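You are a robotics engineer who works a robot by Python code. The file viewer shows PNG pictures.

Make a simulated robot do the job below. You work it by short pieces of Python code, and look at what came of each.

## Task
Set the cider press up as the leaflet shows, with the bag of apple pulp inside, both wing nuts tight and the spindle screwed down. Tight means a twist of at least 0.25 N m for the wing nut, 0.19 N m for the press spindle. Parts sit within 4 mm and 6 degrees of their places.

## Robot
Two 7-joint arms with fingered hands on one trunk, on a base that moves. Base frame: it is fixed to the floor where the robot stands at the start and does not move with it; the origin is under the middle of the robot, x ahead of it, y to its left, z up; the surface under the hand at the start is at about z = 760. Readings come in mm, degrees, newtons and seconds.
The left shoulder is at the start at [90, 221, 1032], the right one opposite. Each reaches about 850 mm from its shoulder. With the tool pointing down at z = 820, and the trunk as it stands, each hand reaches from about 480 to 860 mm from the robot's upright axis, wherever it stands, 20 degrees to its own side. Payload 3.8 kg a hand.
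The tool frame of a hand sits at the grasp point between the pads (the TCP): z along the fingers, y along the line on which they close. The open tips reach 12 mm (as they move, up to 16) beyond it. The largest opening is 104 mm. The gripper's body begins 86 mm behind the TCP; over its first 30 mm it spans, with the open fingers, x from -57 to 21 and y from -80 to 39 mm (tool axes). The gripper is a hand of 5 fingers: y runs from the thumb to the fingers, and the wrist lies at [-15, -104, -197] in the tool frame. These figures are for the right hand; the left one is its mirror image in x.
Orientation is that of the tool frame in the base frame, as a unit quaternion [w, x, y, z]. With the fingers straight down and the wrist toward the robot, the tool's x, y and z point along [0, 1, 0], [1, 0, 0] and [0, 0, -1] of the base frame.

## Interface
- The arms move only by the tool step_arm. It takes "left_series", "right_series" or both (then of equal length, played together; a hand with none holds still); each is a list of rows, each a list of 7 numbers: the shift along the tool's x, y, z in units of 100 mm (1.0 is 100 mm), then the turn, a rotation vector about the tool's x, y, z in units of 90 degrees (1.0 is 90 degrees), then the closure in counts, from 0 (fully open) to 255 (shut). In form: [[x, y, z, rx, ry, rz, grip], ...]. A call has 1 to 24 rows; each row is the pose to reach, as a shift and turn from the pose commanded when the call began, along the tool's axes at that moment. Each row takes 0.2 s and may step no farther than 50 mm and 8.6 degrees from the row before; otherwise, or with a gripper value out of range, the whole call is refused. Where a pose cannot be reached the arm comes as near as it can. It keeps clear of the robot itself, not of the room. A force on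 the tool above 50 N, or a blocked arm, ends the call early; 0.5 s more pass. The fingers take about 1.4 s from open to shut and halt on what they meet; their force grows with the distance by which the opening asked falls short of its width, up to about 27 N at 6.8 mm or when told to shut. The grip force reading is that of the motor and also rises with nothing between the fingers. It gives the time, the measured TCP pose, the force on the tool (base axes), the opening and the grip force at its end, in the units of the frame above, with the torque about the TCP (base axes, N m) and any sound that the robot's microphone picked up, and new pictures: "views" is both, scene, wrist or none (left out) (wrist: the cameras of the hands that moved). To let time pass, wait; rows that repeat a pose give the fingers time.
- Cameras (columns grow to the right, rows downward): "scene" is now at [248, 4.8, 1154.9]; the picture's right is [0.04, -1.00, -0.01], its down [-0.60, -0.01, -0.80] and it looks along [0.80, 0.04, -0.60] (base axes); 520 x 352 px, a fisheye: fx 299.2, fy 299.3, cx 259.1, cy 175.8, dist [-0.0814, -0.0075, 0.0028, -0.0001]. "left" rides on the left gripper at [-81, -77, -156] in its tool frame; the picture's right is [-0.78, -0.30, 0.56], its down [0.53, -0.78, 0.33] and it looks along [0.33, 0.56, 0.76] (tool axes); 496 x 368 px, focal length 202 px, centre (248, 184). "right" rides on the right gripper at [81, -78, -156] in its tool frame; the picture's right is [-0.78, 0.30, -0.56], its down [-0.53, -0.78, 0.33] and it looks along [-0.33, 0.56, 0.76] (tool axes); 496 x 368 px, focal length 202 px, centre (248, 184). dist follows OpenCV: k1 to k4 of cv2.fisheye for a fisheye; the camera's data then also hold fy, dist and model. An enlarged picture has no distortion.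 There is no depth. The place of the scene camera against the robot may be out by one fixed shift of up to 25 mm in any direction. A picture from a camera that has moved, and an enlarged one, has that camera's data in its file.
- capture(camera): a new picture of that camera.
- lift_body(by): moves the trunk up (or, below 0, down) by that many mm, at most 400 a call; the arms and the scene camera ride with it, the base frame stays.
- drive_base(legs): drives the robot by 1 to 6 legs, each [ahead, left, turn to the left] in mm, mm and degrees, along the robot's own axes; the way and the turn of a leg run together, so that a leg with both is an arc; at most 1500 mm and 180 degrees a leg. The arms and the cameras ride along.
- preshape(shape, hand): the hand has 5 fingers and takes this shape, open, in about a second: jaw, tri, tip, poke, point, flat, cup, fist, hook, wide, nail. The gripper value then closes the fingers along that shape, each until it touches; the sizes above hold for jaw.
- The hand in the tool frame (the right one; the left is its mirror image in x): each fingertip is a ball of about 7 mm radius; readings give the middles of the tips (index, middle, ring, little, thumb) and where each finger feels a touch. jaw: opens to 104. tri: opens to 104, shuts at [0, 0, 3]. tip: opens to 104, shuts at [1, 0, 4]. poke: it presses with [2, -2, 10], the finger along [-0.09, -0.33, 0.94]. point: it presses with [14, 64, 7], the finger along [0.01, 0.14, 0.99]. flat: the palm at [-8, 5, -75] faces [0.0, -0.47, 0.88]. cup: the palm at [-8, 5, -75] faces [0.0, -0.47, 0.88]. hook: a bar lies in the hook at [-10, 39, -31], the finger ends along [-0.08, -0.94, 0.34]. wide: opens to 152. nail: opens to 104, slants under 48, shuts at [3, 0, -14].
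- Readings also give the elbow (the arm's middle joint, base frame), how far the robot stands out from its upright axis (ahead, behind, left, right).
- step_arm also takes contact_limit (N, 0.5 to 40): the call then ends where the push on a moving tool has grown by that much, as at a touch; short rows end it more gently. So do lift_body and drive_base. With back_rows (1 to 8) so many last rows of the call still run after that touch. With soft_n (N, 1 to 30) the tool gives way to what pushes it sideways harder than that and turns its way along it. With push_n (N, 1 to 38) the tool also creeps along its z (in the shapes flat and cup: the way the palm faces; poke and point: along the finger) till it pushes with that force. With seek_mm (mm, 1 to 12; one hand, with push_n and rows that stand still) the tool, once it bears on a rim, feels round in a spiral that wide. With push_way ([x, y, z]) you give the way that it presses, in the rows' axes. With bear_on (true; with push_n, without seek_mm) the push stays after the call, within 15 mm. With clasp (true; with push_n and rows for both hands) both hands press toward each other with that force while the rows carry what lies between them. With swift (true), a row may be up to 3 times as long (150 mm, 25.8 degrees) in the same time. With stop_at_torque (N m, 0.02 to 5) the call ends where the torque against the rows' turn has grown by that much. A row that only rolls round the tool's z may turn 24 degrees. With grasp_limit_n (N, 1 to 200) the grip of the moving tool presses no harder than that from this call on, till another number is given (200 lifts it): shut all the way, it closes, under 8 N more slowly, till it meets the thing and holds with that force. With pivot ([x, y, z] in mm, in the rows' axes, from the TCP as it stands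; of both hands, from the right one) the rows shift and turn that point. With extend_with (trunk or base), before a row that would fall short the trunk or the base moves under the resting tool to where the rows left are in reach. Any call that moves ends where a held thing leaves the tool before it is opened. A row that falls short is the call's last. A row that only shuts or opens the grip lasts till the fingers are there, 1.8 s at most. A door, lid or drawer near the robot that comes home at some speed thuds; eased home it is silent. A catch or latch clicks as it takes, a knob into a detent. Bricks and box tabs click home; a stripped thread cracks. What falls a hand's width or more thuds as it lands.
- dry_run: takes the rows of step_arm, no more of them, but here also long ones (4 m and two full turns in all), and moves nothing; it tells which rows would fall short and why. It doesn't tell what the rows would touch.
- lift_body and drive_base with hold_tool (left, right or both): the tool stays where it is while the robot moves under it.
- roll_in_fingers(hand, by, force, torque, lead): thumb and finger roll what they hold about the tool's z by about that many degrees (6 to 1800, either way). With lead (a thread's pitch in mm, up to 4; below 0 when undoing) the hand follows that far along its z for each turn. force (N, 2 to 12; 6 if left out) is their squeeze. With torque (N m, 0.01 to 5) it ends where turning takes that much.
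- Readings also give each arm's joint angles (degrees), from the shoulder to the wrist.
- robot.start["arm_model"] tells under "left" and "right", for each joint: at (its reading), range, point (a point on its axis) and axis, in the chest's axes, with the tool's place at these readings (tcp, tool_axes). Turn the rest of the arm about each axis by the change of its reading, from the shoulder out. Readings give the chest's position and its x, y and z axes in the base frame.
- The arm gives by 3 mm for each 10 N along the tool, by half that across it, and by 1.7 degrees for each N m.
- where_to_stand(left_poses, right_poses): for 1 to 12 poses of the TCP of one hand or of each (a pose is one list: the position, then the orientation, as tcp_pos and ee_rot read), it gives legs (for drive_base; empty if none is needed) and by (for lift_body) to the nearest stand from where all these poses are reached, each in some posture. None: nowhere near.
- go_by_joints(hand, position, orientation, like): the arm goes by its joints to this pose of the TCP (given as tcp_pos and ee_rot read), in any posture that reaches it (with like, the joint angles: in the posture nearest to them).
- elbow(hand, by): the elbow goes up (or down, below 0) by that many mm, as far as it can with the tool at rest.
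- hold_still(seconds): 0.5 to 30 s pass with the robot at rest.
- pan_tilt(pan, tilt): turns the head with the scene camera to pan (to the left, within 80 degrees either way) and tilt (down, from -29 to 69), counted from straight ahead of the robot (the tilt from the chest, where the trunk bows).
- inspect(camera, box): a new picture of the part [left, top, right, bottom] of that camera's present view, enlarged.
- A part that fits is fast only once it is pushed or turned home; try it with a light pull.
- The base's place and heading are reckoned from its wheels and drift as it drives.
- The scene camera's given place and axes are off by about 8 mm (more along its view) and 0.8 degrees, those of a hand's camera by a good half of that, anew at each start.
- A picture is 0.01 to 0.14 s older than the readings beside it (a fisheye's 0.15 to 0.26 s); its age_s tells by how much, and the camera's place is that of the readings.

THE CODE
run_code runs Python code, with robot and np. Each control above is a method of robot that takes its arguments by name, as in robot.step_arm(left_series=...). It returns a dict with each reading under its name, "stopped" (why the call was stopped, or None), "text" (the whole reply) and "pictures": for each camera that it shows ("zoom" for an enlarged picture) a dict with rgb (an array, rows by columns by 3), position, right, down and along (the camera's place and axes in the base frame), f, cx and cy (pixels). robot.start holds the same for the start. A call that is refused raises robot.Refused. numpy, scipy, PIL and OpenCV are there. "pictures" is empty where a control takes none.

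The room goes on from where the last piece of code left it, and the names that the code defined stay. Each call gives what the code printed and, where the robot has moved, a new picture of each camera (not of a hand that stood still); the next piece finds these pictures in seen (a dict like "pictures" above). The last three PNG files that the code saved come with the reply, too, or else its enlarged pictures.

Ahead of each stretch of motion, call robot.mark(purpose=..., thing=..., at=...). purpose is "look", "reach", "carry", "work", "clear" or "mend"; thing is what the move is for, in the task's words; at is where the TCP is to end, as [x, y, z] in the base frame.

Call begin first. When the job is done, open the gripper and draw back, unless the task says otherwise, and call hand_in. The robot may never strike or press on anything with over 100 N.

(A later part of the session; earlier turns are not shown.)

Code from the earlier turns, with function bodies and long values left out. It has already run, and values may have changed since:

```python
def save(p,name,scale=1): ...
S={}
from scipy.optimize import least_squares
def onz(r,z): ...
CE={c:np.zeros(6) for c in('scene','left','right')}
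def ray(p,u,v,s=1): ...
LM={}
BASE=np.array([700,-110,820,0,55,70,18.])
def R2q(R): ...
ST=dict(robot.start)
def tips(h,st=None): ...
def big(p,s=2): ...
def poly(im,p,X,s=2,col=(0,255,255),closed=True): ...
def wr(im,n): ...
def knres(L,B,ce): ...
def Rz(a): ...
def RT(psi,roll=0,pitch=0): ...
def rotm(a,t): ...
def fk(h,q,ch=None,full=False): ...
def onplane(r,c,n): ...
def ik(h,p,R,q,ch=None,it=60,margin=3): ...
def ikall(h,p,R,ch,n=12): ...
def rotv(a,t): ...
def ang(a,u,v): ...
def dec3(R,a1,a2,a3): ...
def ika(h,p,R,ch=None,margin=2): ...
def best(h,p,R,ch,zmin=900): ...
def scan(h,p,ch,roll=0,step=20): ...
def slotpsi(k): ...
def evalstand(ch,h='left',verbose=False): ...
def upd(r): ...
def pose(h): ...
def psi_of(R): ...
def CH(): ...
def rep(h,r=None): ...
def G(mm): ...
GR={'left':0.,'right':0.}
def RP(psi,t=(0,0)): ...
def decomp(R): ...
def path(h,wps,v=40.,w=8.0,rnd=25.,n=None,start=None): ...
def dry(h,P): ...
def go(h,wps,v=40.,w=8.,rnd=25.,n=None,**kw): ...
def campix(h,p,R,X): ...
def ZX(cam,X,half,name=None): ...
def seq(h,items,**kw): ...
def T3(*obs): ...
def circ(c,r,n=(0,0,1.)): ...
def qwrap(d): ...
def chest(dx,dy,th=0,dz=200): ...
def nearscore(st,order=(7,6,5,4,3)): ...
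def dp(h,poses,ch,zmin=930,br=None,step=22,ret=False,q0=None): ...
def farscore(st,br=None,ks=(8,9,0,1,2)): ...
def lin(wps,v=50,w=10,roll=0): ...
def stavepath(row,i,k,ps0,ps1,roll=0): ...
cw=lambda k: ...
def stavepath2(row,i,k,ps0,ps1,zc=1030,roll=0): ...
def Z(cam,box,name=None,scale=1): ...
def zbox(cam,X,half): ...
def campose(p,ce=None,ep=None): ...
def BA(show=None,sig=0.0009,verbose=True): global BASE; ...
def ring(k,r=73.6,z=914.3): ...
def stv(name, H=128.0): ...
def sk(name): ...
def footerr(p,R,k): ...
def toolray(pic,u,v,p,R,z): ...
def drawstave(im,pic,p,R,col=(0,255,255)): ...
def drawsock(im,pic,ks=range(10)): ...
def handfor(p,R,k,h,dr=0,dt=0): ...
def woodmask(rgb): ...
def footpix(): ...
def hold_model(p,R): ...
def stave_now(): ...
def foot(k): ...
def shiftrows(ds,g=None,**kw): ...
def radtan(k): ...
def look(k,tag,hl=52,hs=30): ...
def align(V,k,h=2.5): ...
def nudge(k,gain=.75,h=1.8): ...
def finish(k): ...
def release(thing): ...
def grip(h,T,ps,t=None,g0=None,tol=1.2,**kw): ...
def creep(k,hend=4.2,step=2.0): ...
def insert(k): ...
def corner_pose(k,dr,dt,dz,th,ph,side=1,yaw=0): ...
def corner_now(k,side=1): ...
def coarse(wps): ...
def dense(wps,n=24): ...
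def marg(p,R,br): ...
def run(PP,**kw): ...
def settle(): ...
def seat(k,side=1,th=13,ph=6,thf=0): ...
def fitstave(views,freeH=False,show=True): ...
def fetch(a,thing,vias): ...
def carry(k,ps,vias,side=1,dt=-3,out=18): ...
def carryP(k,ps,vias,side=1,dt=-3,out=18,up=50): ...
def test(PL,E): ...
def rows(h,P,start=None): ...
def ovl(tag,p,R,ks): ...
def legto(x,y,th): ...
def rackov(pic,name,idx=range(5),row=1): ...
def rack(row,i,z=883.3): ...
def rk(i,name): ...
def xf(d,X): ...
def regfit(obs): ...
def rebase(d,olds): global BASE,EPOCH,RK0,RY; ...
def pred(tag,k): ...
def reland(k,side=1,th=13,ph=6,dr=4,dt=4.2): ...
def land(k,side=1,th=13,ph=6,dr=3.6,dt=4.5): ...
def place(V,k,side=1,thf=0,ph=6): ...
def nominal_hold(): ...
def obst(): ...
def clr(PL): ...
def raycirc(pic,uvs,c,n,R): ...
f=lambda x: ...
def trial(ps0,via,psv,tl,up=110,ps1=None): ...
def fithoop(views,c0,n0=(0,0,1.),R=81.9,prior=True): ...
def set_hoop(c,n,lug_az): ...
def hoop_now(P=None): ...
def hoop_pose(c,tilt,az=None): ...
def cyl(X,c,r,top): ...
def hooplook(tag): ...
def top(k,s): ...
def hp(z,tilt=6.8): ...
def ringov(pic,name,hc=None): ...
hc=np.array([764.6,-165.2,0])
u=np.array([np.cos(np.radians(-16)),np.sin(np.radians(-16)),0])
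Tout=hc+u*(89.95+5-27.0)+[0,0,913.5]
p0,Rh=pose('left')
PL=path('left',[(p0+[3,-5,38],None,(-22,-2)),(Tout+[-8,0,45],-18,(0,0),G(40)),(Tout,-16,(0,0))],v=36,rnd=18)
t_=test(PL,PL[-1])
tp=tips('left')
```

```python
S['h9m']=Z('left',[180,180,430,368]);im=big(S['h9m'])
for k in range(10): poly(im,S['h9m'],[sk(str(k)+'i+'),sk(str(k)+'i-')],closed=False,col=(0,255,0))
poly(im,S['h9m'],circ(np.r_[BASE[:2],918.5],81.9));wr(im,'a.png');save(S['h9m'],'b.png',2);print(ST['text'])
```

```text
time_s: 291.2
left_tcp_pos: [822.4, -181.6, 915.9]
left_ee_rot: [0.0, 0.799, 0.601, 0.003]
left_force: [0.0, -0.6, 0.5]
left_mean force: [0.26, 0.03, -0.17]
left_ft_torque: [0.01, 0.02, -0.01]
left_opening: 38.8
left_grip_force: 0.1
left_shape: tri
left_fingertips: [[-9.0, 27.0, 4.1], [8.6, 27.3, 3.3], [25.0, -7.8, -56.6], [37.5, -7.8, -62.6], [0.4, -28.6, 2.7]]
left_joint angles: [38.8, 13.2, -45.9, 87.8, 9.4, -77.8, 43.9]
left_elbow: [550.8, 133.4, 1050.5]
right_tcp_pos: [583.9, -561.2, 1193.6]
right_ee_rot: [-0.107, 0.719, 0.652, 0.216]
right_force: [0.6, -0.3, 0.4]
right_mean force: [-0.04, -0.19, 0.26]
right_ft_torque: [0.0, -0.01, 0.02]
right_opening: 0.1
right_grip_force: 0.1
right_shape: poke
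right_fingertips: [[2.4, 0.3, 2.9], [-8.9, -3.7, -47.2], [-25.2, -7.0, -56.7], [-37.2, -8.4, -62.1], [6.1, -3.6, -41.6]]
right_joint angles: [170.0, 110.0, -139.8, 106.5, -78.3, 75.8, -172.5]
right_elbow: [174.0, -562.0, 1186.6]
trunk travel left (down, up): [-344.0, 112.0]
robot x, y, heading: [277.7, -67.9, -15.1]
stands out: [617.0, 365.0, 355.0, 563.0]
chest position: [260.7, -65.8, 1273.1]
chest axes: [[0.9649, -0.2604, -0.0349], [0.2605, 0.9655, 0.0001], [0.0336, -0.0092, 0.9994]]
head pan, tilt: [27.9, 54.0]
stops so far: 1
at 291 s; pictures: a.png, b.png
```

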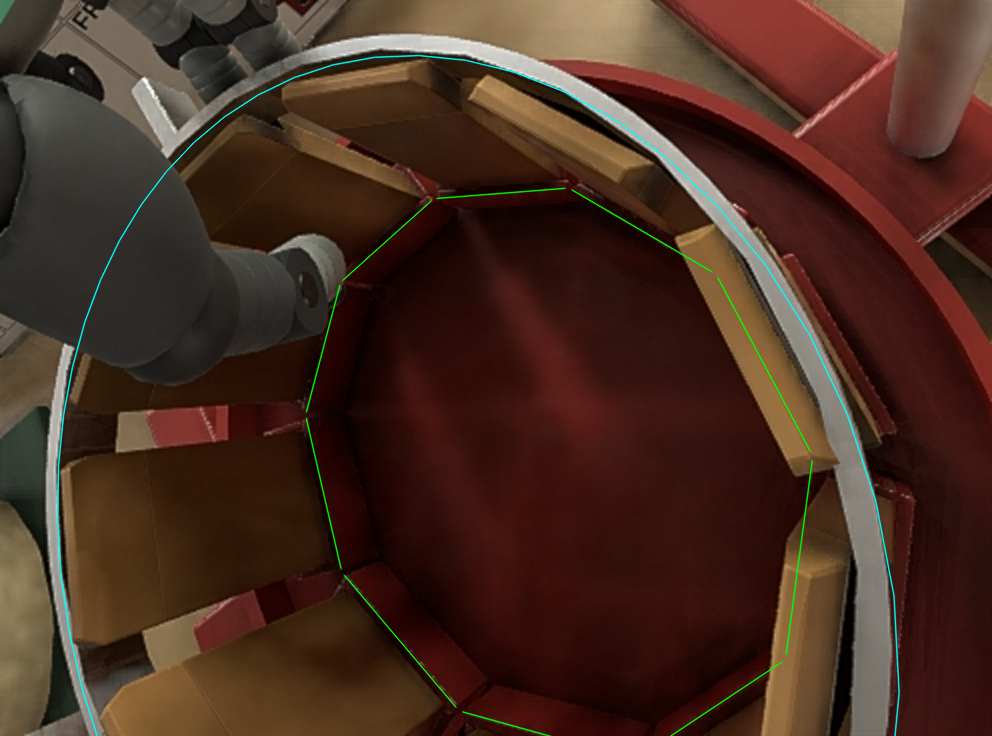

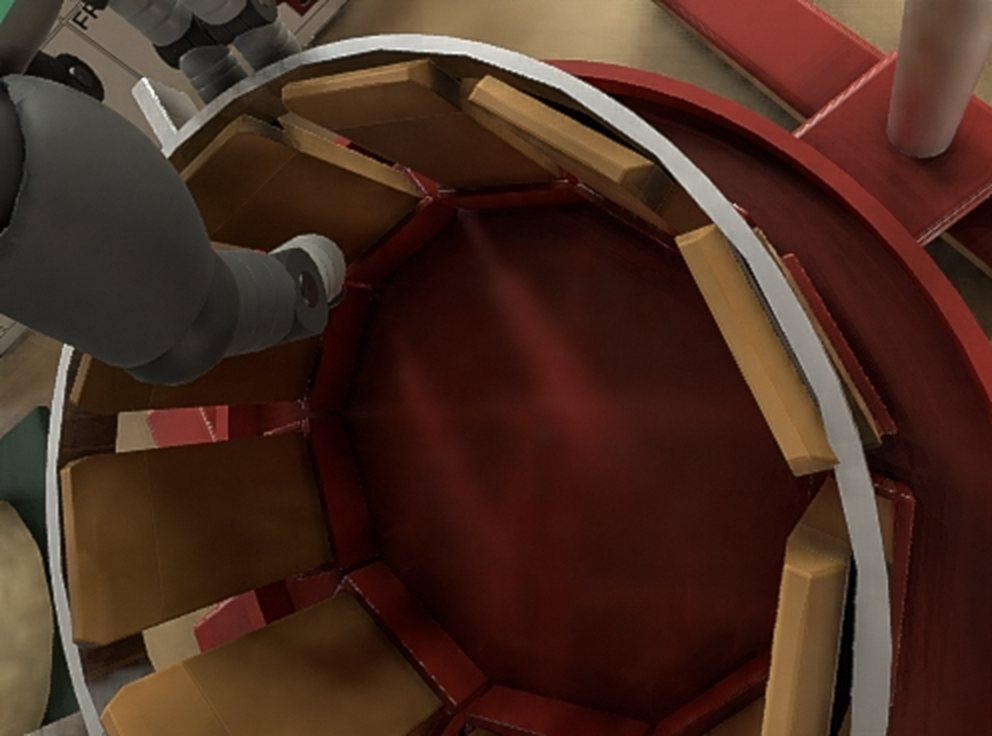

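```python
Vs=[(303,296),(340,283),(400,274),(482,279),(630,332),(690,375),(740,432),(770,495),(778,560),(760,620),(725,667),(670,700),(600,721),(530,728),(463,721),(400,705),(330,672),(260,622),(210,560),(183,500),(181,440),(205,372),(250,325)]
Vh=[(S['h9s'],Vs,[(sk('5o-'),(292,899)),(sk('5o+'),(434,930)),(sk('6o+'),(598,883)),(sk('4o-'),(152,786))]),
    (S['h9m'],[(178,142),(240,88),(310,57),(400,41),(480,52),(560,80),(640,130),(720,212),(780,298),(830,390),(855,480),(872,580),(870,680),(868,730),(66,350),(52,450),(55,560),(70,660),(90,730)],None)]
c,n=fithoop(Vh,np.r_[BASE[:2],920],prior=False);print(c[:2]-BASE[:2])
c,n=fithoop(Vh+[(S['h7l'],[(560,156),(620,143),(680,146),(718,172),(735,215),(728,270),(706,320),(660,385),(600,445),(530,500),(465,538),(242,440)],None)],np.r_[BASE[:2],920],prior=False);print(c[:2]-BASE[:2])
```

```text
hoop top centre [ 763.3  -164.69  918.67] n [ 0.01 -0.01  1.  ] tilt 0.9142528120896165 rms 0.5703767976359401 in tool c [ -0.13 -61.47  -3.  ] n [-0.    0.02 -1.  ] TCP below top 1.8641329702152694
[ 4.2  -0.31]
hoop top centre [ 763.5  -164.7   918.63] n [ 0.01 -0.01  1.  ] tilt 0.7496656851172696 rms 0.5886885574192077 in tool c [ -0.08 -61.27  -2.95] n [-0.    0.01 -1.  ] TCP below top 2.001576580123375
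[ 4.4  -0.32]
at 291 s; pictures: none, as the robot has not moved
```

```python
r=shiftrows([(-1.7,.15,.5),(-3.4,.3,1.0),(-5,.45,1.4)],contact_limit=7);settle();tp=tips('left');print(tp[:2],np.hypot(*(tp-BASE[:3])[:2,:2].T))
S['h10m']=Z('left',[180,170,430,358]);im=big(S['h10m'])
for k in range(10): poly(im,S['h10m'],[sk(str(k)+'i+'),sk(str(k)+'i-')],closed=False,col=(0,255,0))
poly(im,S['h10m'],circ(np.r_[BASE[:2],918.7],81.9));wr(im,'a.png')
S['h10s']=ZX('scene',np.r_[BASE[:2],900],62);ringov(S['h10s'],'b.png')
```

```text
left t 292.2 p [ 818.1 -182.4  916.8] psi -16.1 tilt [-0.21  0.27] F [0.2, -0.6, -0.4] T [0.0, 0.0, 0.01] open 39.0 gf 0.0 q [38.2, 13.5, -46.0, 89.2, 9.0, -78.5, 44.3] stop: None
    left_touch: [[-8.3, 20.8, 4.2], [7.9, 21.1, 4.7], -, -, -] | left joints allow a turn about the tool's z of: [120.0, -90.0] | stops so far: 1
[[ 841.56 -198.32  912.65]
 [ 846.63 -181.15  912.54]] [89.18 89.12]
at 293 s; pictures: scene, left, a.png, b.png
```

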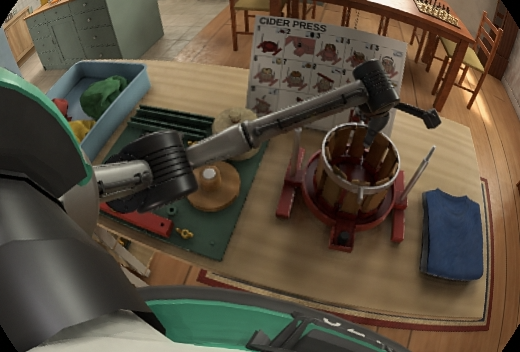

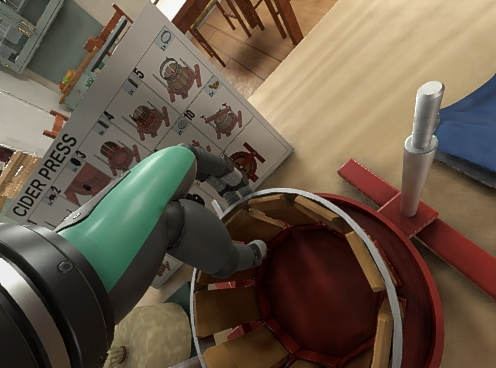

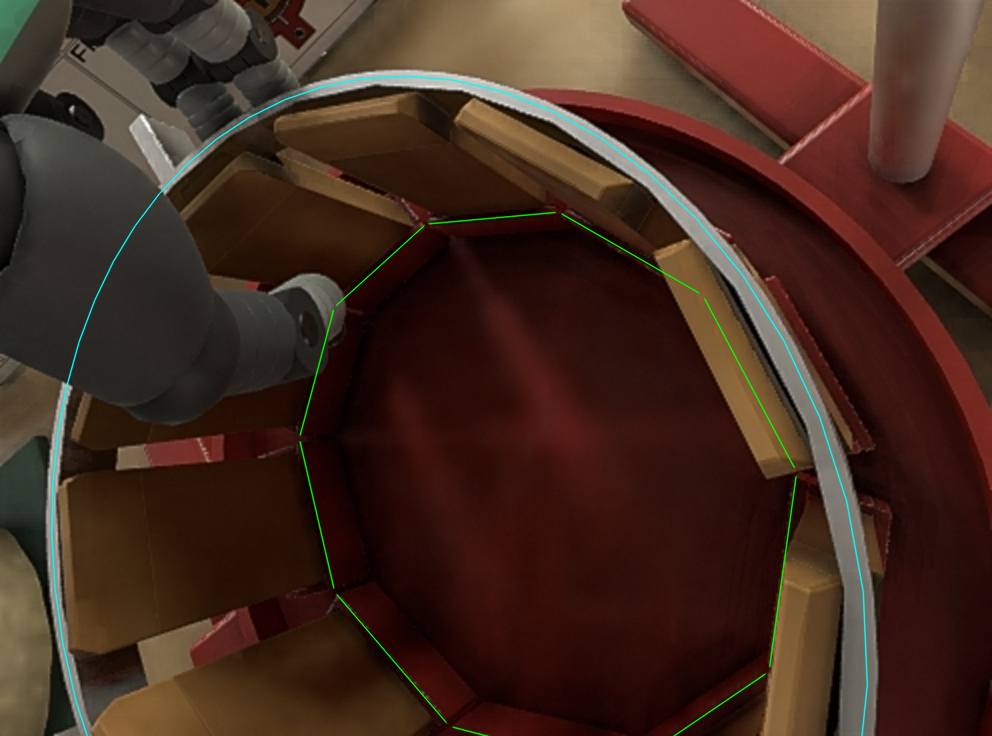

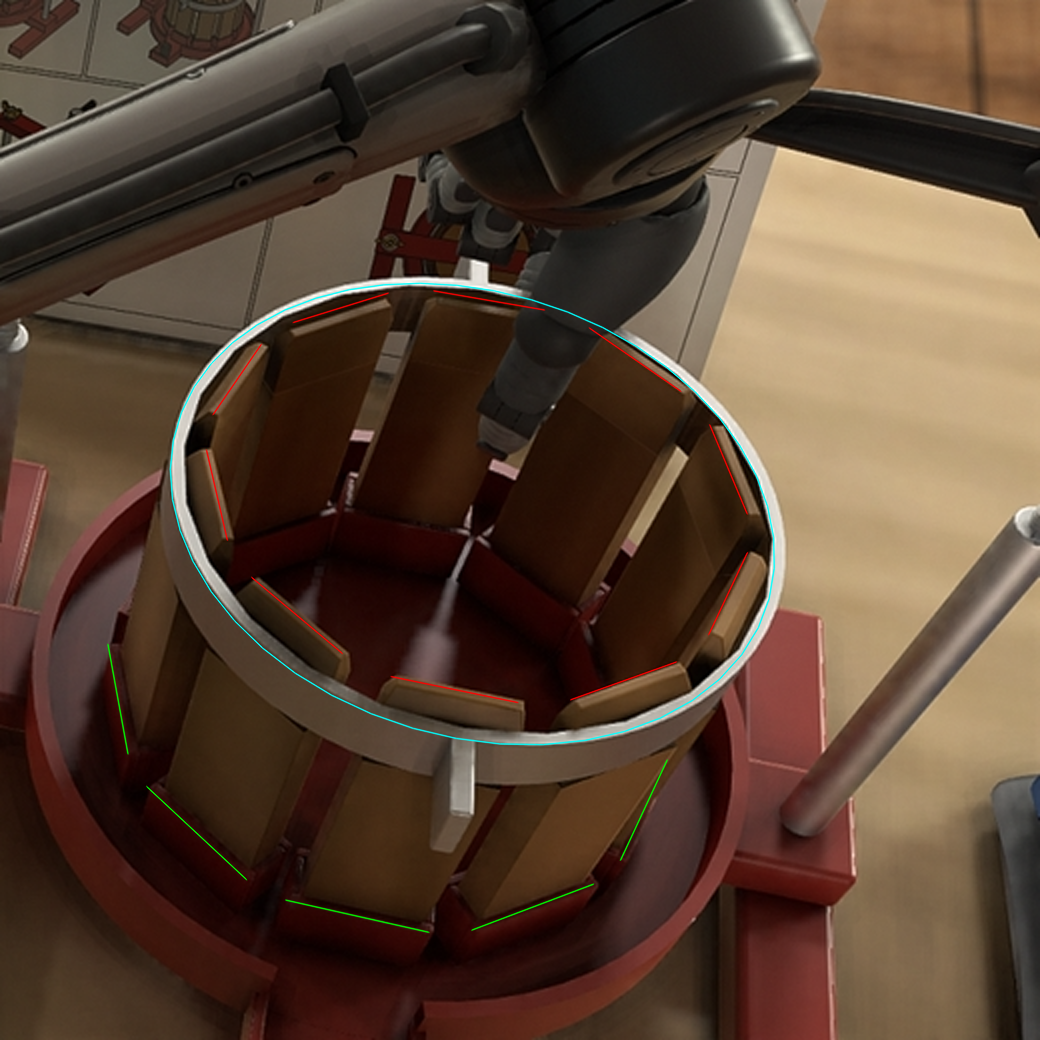

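```python
def axpt(pic,uv,xy):
    o,d=ray(pic,*uv,2);t=((np.array(xy)-o[:2])@d[:2])/(d[:2]@d[:2]);X=o+d*t;return X[2],np.linalg.norm(X[:2]-xy)
def rimpt(pic,uv,z,xy): return np.linalg.norm(onz(ray(pic,*uv,2),z)[:2]-xy)
k=LM['knot'][:2];pc=S['bag']
for nme,uv in [('top',(619,143)),('topL',(567,148)),('topR',(671,140)),('midL',(573,180)),('midR',(670,175)),('lowL',(588,206)),('lowR',(660,202)),('tieL',(586,222)),('tieR',(665,217)),('neckL',(593,238)),('neckR',(662,232)),('bodyL',(417,298)),('bodyR',(846,272)),('botL',(453,515)),('botR',(854,470))]: print(nme,np.round(axpt(pc,uv,k),1))
for z in(852,855,858): print(z,[round(rimpt(pc,uv,z,k),1) for uv in[(600,331),(440,270),(690,166),(815,232)]])
k=LM['plate'][:2]
for nme,uv in [('disc',(443,600)),('discL',(385,606)),('discR',(502,594)),('bossL',(349,620)),('bossR',(548,608)),('bossLb',(366,740)),('bossRb',(558,712)),('plL',(193,770)),('plR',(732,715))]: print(nme,np.round(axpt(pc,uv,k),1))
for z in(780,783,786): print(z,[round(rimpt(pc,uv,z,k),1) for uv in[(430,904),(193,770),(732,715),(560,586)]],round(rimpt(pc,(450,788),z,k),1))
print(round(rimpt(pc,(430,955),767.5,k),1))
for z in(817,819,821): print(z,[round(rimpt(pc,uv,z,k),1) for uv in[(440,664),(450,561)]])
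S['lfb']=Z('left',[40,130,230,272],'a.png',2)
```

```text
top [882.5   1.1]
topL [882.3  13.1]
topR [882.4  15.3]
midL [872.9  12.5]
midR [872.2  14.2]
lowL [864.8   9.2]
lowR [864.4  10.7]
tieL [860.1  10.2]
tieR [859.8  11.7]
neckL [855.1   8.8]
neckR [855.3  10.5]
bodyL [843.8  59.2]
bodyR [841.3  61.6]
botL [772.6  59. ]
botR [775.8  61.4]
852 [np.float64(51.0), np.float64(51.8), np.float64(55.0), np.float64(53.5)]
855 [np.float64(56.8), np.float64(52.4), np.float64(48.7), np.float64(53.5)]
858 [np.float64(62.5), np.float64(53.8), np.float64(42.6), np.float64(54.2)]
disc [823.2   0.2]
discL [824.3  14. ]
discR [822.6  14. ]
bossL [822.3  22.9]
bossR [817.   24.6]
bossLb [786.2  24.6]
bossRb [785.1  23.5]
plL [791.2  66.3]
plR [781.   67.3]
780 [np.float64(62.7), np.float64(68.1), np.float64(67.3), np.float64(71.8)] 19.3
783 [np.float64(66.2), np.float64(67.3), np.float64(67.4), np.float64(67.6)] 23.1
786 [np.float64(69.6), np.float64(66.7), np.float64(67.7), np.float64(63.5)] 26.8
66.6
817 [np.float64(18.2), np.float64(27.1)]
819 [np.float64(21.1), np.float64(24.0)]
821 [np.float64(24.0), np.float64(20.8)]
at 293 s; pictures: a.png
```

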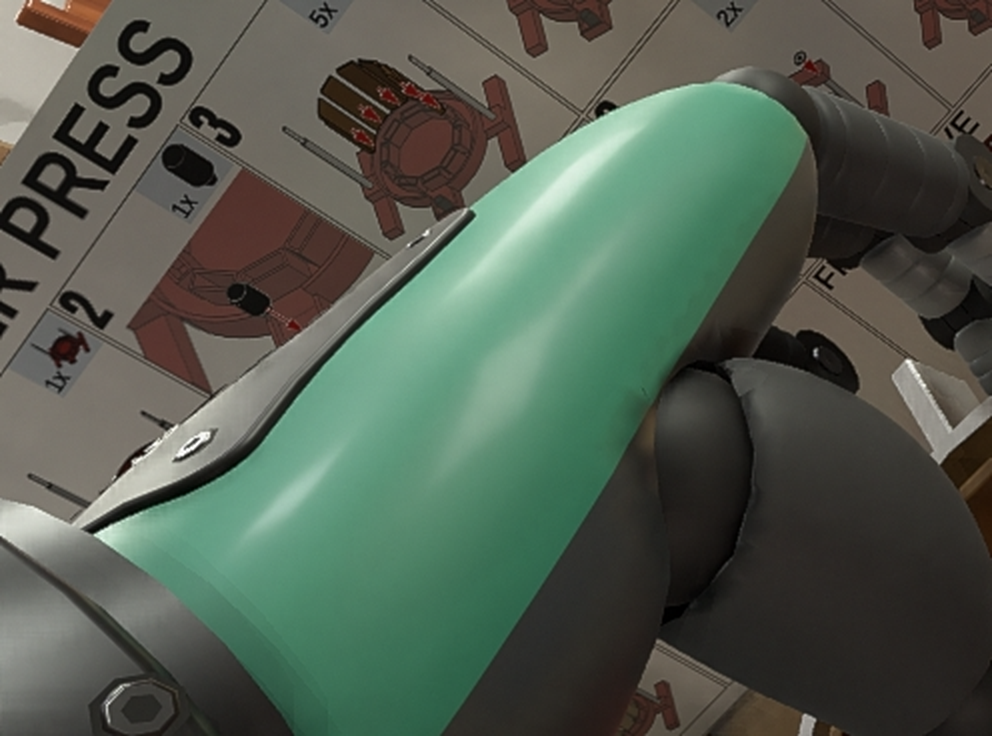

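```python
K=np.r_[LM['knot'][:2]+[0,-1.0],870.]
p0,_=pose('left')
PL=path('left',[(p0+[7,-1,10],None,(0,0)),(p0+[14,2,62],None,(0,0)),(np.array([855,-30,990.]),-18,(0,0)),(K+[0,-8,75],-20,(0,0),G(48)),(K+[0,0,40],-20,(0,0)),(K+[0,0,20],-20,(0,0))],v=40,rnd=16)
t_=test(PL,(K,RT(-20),G(48),-20));print(len(PL),t_)
if 'every row' in t_:
    robot.mark(purpose='reach',thing='bag of apple pulp',at=[float(x) for x in K])
    r=run({'left':PL});print(ST['left_elbow'])
    S['b1l']=ZX('left',K,70);im=big(S['b1l']);poly(im,S['b1l'],circ(np.r_[K[:2],882.5],14));poly(im,S['b1l'],circ(np.r_[K[:2],853],53));wr(im,'a.png')
    S['b1s']=ZX('scene',np.r_[BASE[:2],900],62);ringov(S['b1s'],'b.png')
```

```text
12 every row is in reach
left t 295.6 p [840.  126.7 890.4] psi -19.9 tilt [0.35 0.1 ] F [-0.4, 0.2, -0.6] T [-0.05, 0.02, 0.01] open 46.3 gf 0.1 q [8.8, 52.2, -15.2, 102.9, 41.8, -57.4, 17.5] stop: None
    left joints allow a turn about the tool's z of: [170.0, -200.0] | stops so far: 1
[463.9, 343.0, 1090.6]
at 296 s; pictures: scene, left, a.png, b.png
```

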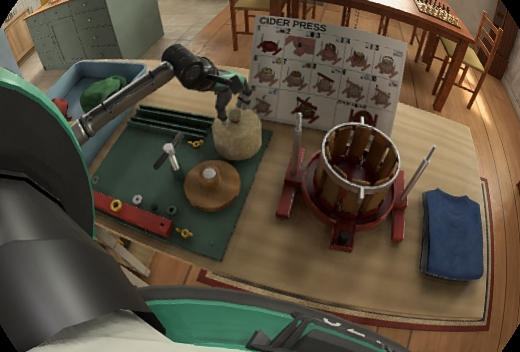

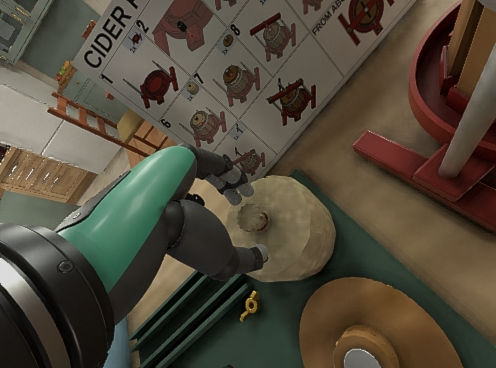

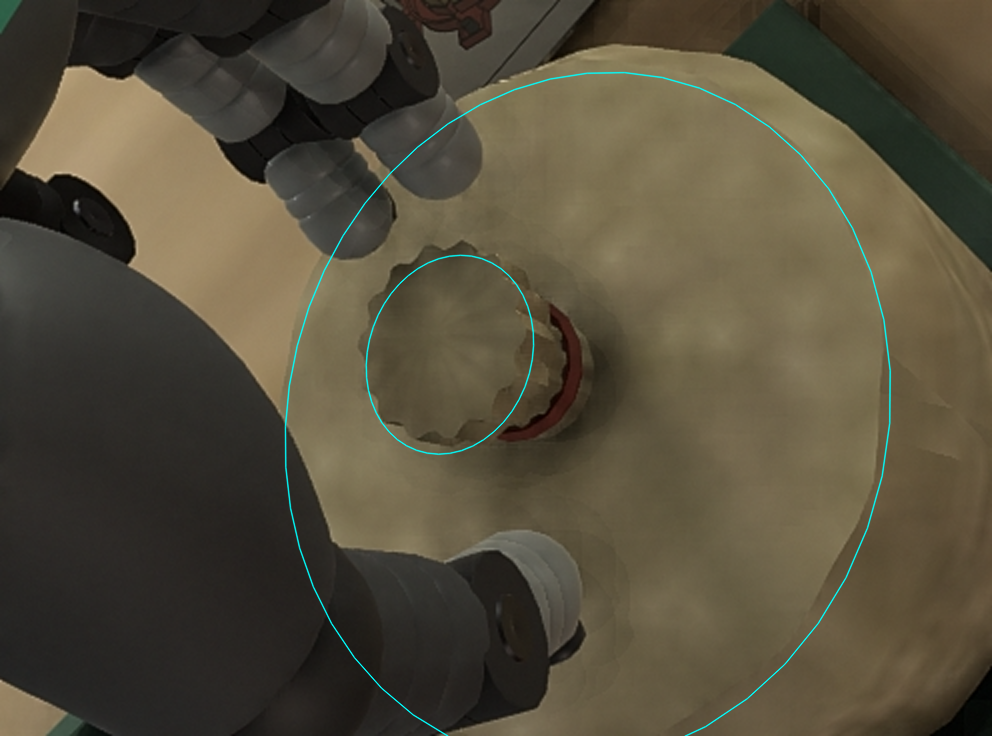

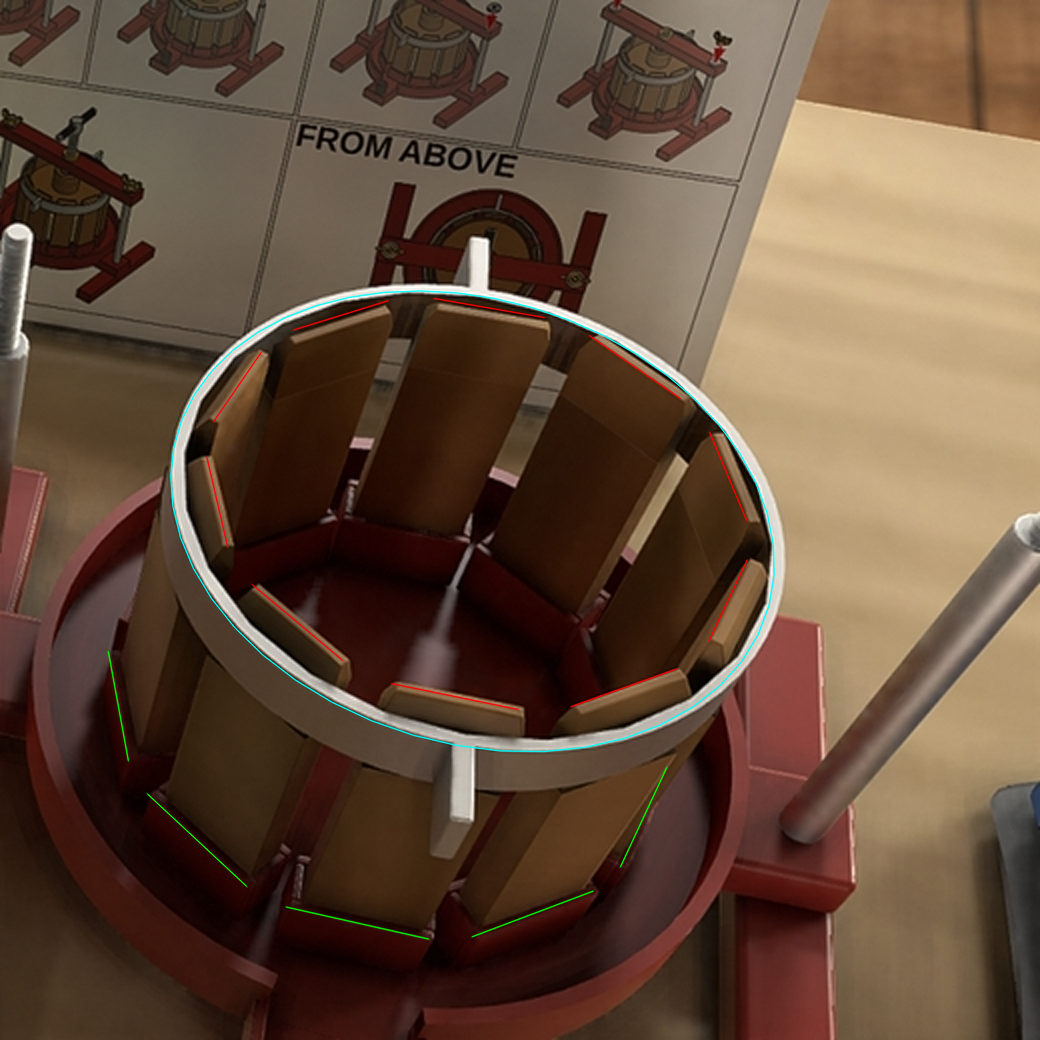

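```python
K=np.r_[onz(ray(S['b1l'],448,344,2),882.5)[:2],870.];print(K)
r=seq('left',[(K+[0,0,z],-20,None,G(44)) for z in(11,4,0)],contact_limit=4)
r=upd(robot.step_arm(left_series=[[0,0,0,0,0,0,255.]],grasp_limit_n=200));GR['left']=255.;rep('left',r);print(ST['left_fingertips'])
if ST['left_grip_force']>15:
    robot.mark(purpose='carry',thing='bag of apple pulp',at=[float(BASE[0]),float(BASE[1]),902.])
    r=shiftrows([[0,0,z] for z in(4,14,28,40)]);print(ST['left_fingertips'])
    S['b2l']=ZX('left',pose('left')[0],70,'a.png');S['b2s']=ZX('scene',pose('left')[0]-[0,0,50],40,'b.png')
```

```text
[845.1 125.4 870. ]
left t 297.0 p [846.9 126.1 869.5] psi -19.9 tilt [-0.28 -0.2 ] F [0.2, -0.9, 0.7] T [0.0, -0.01, 0.03] open 43.0 gf 0.1 q [9.4, 50.1, -16.7, 99.2, 40.5, -54.2, 16.0] stop: None
    left joints allow a turn about the tool's z of: [130.0, -180.0] | stops so far: 1
left t 299.6 p [847.4 126.2 869. ] psi -19.8 tilt [-0.41 -0.01] F [-0.2, 0.0, -1.2] T [0.01, -0.28, 0.0] open 9.3 gf 26.8 q [9.1, 50.1, -16.6, 99.4, 40.0, -53.9, 16.3] stop: None
    left_mean force: [0.13, 0.07, -0.03] | left_touch: [[-6.7, 8.7, 3.2], [2.8, 10.4, 4.7], -, -, [-1.4, -10.9, -3.5]] | right_mean force: [0.13, -0.11, 0.1] | left joints allow a turn about the tool's z of: [130.0, -180.0] | stops so far: 1
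[[-9.0, 8.9, 3.3], [5.3, 12.2, 3.7], [24.9, -6.9, -63.8], [36.4, -6.6, -69.1], [-1.3, -12.8, 1.9]]
left t 301.7 p [848.  124.7 909.8] psi -19.9 tilt [-0.35 -0.1 ] F [0.2, -0.3, -8.1] T [0.0, -0.05, 0.01] open 9.9 gf 26.5 q [10.6, 52.7, -14.5, 103.7, 43.1, -59.2, 17.4] stop: None
    left_touch: [[-5.2, 8.6, 1.9], [5.1, 10.4, 2.8], -, -, [-0.4, -9.2, -2.2]] | left joints allow a turn about the tool's z of: [170.0, -200.0] | stops so far: 1
[[-8.3, 10.7, 3.5], [7.6, 12.4, 3.7], [24.8, -3.9, -66.0], [37.0, -4.3, -70.9], [-1.5, -12.5, 1.5]]
at 302 s; pictures: scene, left, a.png, b.png
```

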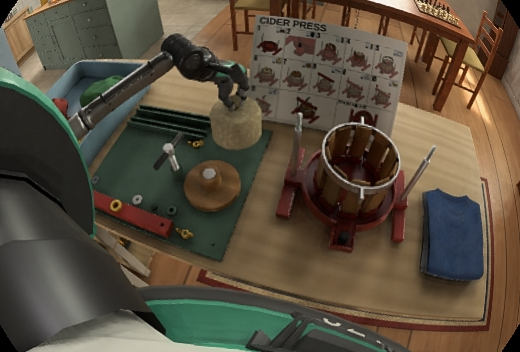

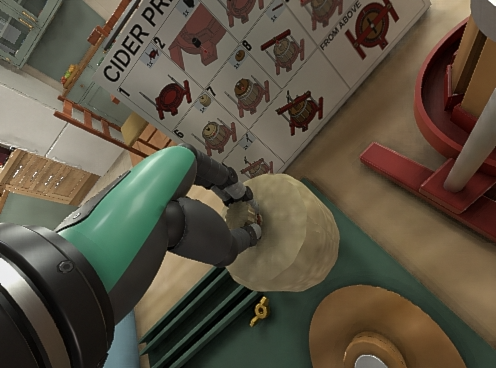

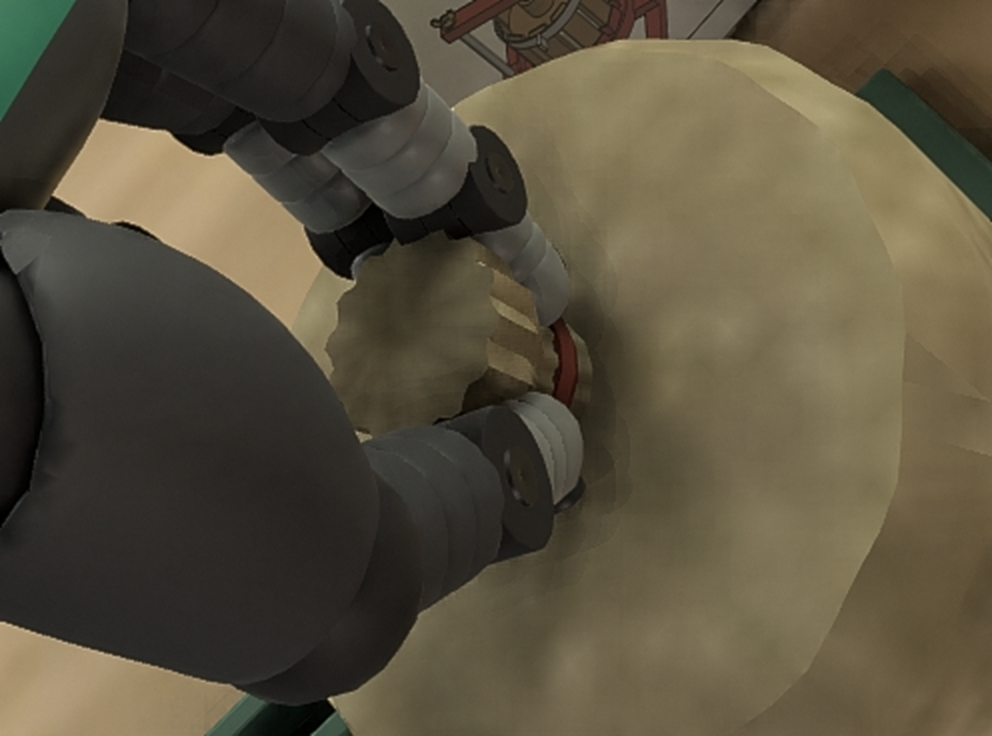

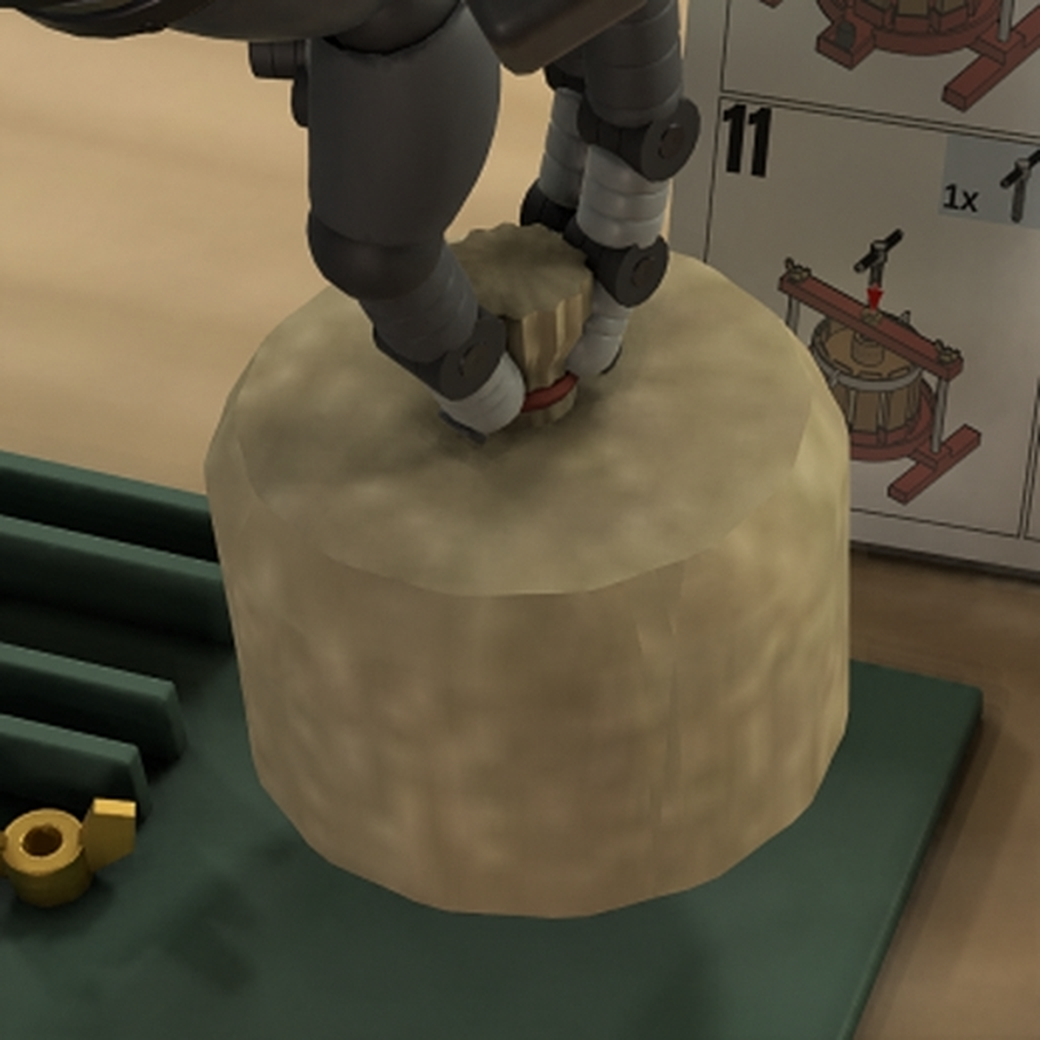

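```python
p0,_=pose('left');Hb=np.r_[BASE[:2],1040.]
PL=path('left',[(p0+[4,-22,85],-20,(0,0)),(np.array([866,-72,1050.]),-20,(0,0)),(Hb+[8,6,8],-20,(0,0)),(Hb,-20,(0,0))],v=34,rnd=30)
t_=test(PL,(np.r_[BASE[:2],900],RT(-20),255,-20));print(len(PL),t_,min(np.hypot(*(q[0]-LM['postLtop'])[:2]) for q in PL))
if 'every row' in t_:
    r=run({'left':PL});settle();print(ST['left_elbow'],ST['left_fingertips'])
    p1,_=pose('left')
    S['b3l']=ZX('left',p1-[0,0,60],85);S['b3s']=ZX('scene',p1-[0,0,70],66);S['b3r']=ZX('right',p1-[0,0,70],48)
    for k,nm in(('l','a.png'),('s','b.png'),('r','c.png')):
        pic=S['b3'+k];im=big(pic);poly(im,pic,circ(p1-[0,0,16],53));poly(im,pic,circ(p1-[0,0,27],60));poly(im,pic,circ(p1-[0,0,96],60));poly(im,pic,circ(np.r_[BASE[:2],918.7],81.9),col=(255,0,0));wr(im,nm)
```

```text
14 every row is in reach 98.9294404843378
left t 305.0 p [ 757.4 -164.9 1041.2] psi -19.6 tilt [-0.09 -0.07] F [-1.0, 0.9, -8.5] T [-0.03, -0.03, -0.07] open 9.2 gf 27.4 q [44.2, 19.0, -44.4, 111.8, 19.5, -99.2, 45.2] stop: None
    left_touch: [[-7.2, 7.5, -1.7], [9.8, 10.1, 3.0], -, -, [1.0, -7.1, -1.0]] | left joints allow a turn about the tool's z of: [210.0, -30.0] | stops so far: 1
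[575.2, 157.6, 1076.9] [[-9.1, 6.2, 2.1], [10.8, 13.2, 4.1], [24.8, -3.9, -66.0], [37.0, -4.3, -70.9], [-0.5, -9.8, 2.3]]
at 305 s; pictures: scene, left, a.png, b.png, c.png
```

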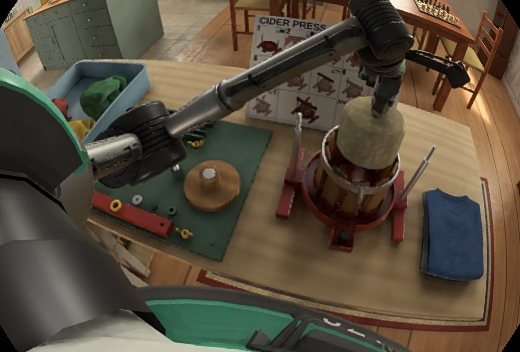

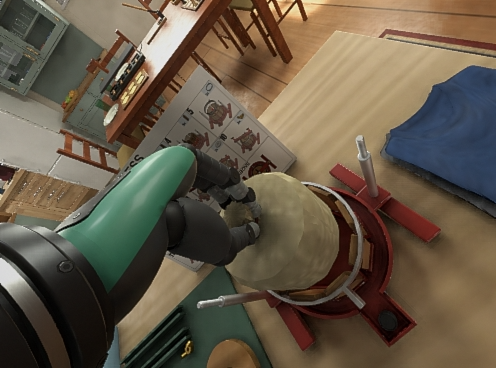

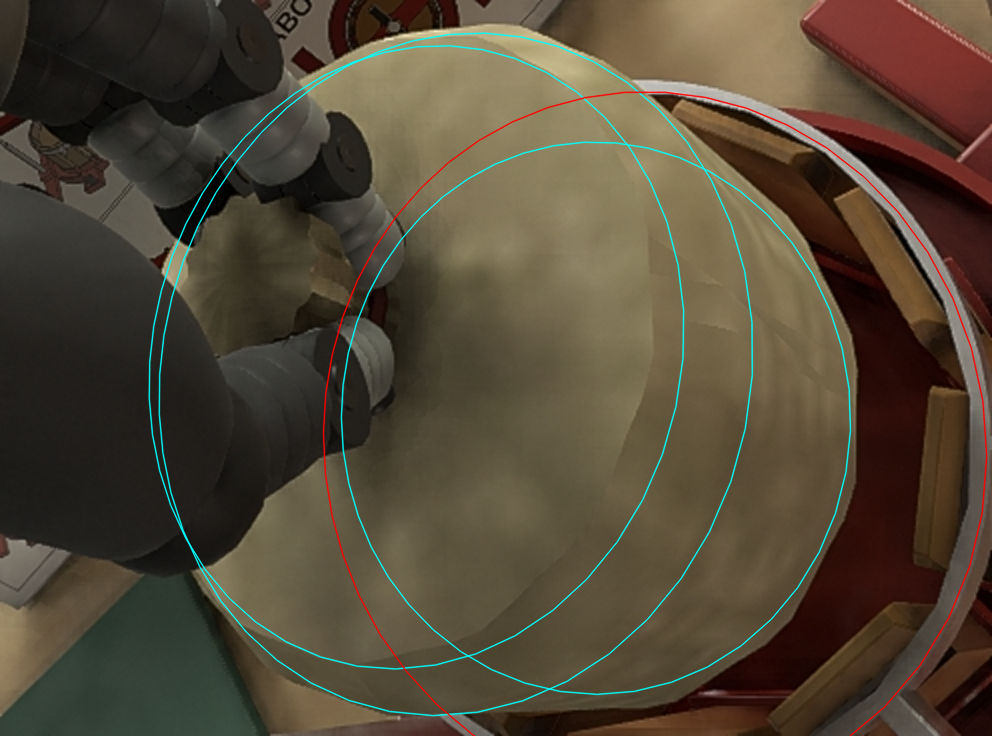

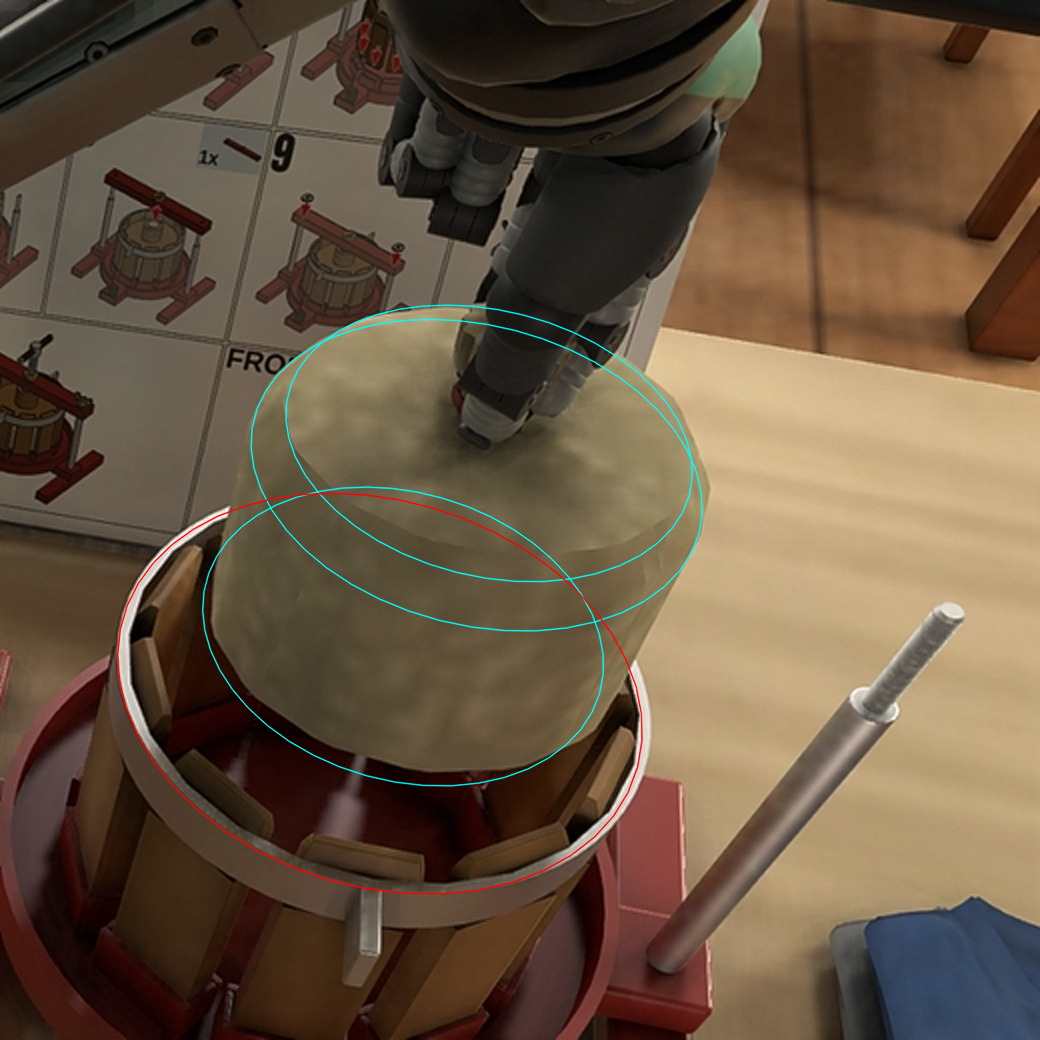

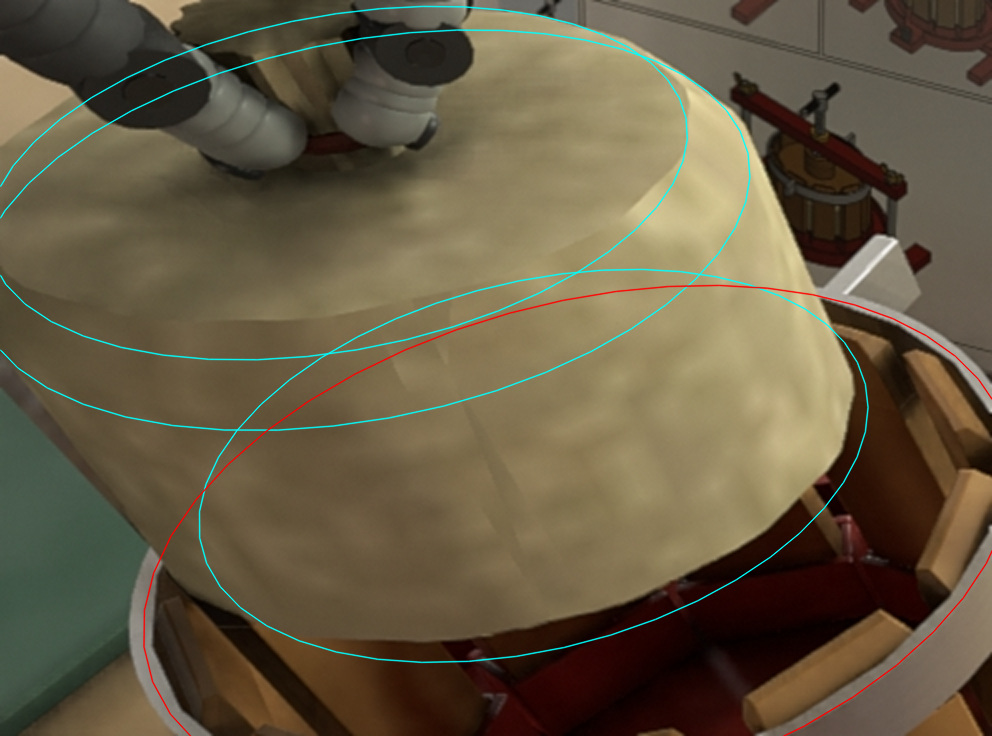

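```python
def fitcyl(views,c0,rings,show=True):
    """views: (pic,{ring:uvs}); rings: {name:(depth below c, radius)}"""
    sc=np.r_[1,1,1,.01,.01,np.tile([1,1,1,.002,.002,.002],len(views))];x0=np.r_[c0,0,0,np.zeros(6*len(views))]
    def f(x):
        n=np.array([x[3],x[4],1.]);n/=np.linalg.norm(n);r=[]
        for j,(pic,D) in enumerate(views):
            d=x[5+6*j:11+6*j];cam=pic['cam'];old=CE[cam].copy();CE[cam]=old+d
            try:
                r+=[d[:3]/.8,d[3:]/.002]
                for k,uv in D.items():
                    if k=='fixed':
                        for cc,rr,u_ in uv: r.append(raycirc(pic,u_,np.array(cc),np.array([0,0,1.]),rr)/2.)
                    else: r.append(raycirc(pic,uv,x[:3]-n*rings[k][0],n,rings[k][1])/2.5)
            finally: CE[cam]=old
        return np.concatenate(r)
    o=least_squares(lambda y:f(x0+(y-1)*sc),np.ones(len(x0)),diff_step=1e-2,loss='soft_l1');x=x0+(o.x-1)*sc
    n=np.array([x[3],x[4],1.]);n/=np.linalg.norm(n)
    if show: print('centre',x[:3],'off base',x[:2]-BASE[:2],'n deg',np.degrees(n[:2]),'rms %.2f'%np.sqrt(np.mean(o.fun**2)))
    return x[:3],n
Hc=np.r_[BASE[:2]+[.5,0],918.7]
c,n=fitcyl([(S['b3s'],{'t':[(300,470),(370,520),(460,550),(560,553),(630,540),(690,500)],'b':[(212,612),(240,680),(290,720),(360,754),(440,770),(520,766),(570,742)],'fixed':[(Hc,81.9,[(123,640),(150,570),(150,745),(230,830),(370,886),(480,888),(600,835),(646,730)])]}),
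            (S['b3l'],{'t':[(650,250),(653,350),(615,470),(545,585),(470,640),(370,668),(280,645),(620,130),(560,65)],'b':[(857,380),(856,480),(810,580),(770,640),(690,700),(805,240)],'fixed':[(Hc,81.9,[(660,85),(780,121),(880,198),(950,300),(978,420),(970,530),(935,640),(860,720)])]})],p1-[0,0,13],{'t':(0,53),'b':(80,60)})
print('bottom',c-85*n,c-85*n-BASE[:3],'TCP',p1)
```

```text
centre [ 758.02 -164.39 1031.01] off base [-1.08 -0.01] n deg [3.1  1.69] rms 1.94
bottom [ 753.42 -166.89  946.17] [ -5.68  -2.52 123.9 ] TCP [ 757.6 -164.8 1041.3]
at 305 s; pictures: none, as the robot has not moved
```

```python
def meanft(h='left',n=8):
    A=[]
    for i in range(n):
        r=upd(robot.hold_still(seconds=.5));A.append(np.r_[ST[h+'_mean force'],ST[h+'_ft_torque']])
    A=np.array(A);return A.mean(0),A.std(0)
m,s=meanft();print(m.round(3),s.round(3));print('CoM offset',1000*m[4]/-m[2],1000*m[3]/m[2]);print(pose('left')[0],ST['left_fingertips'])
p1,_=pose('left');S['b4l']=ZX('left',p1-[0,0,60],85,'a.png')
```

```text
[ 0.12 -0.03 -8.37 -0.01 -0.01  0.  ] [0.28 0.16 0.15 0.02 0.01 0.01]
CoM offset -0.8961911874533233 0.5974607916355489
[ 757.6 -164.8 1041.3] [[-7.7, 6.1, 2.5], [9.0, 13.9, 4.3], [24.8, -3.9, -66.0], [37.0, -4.3, -70.9], [2.6, -10.8, 1.7]]
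at 310 s; pictures: scene, a.png
```

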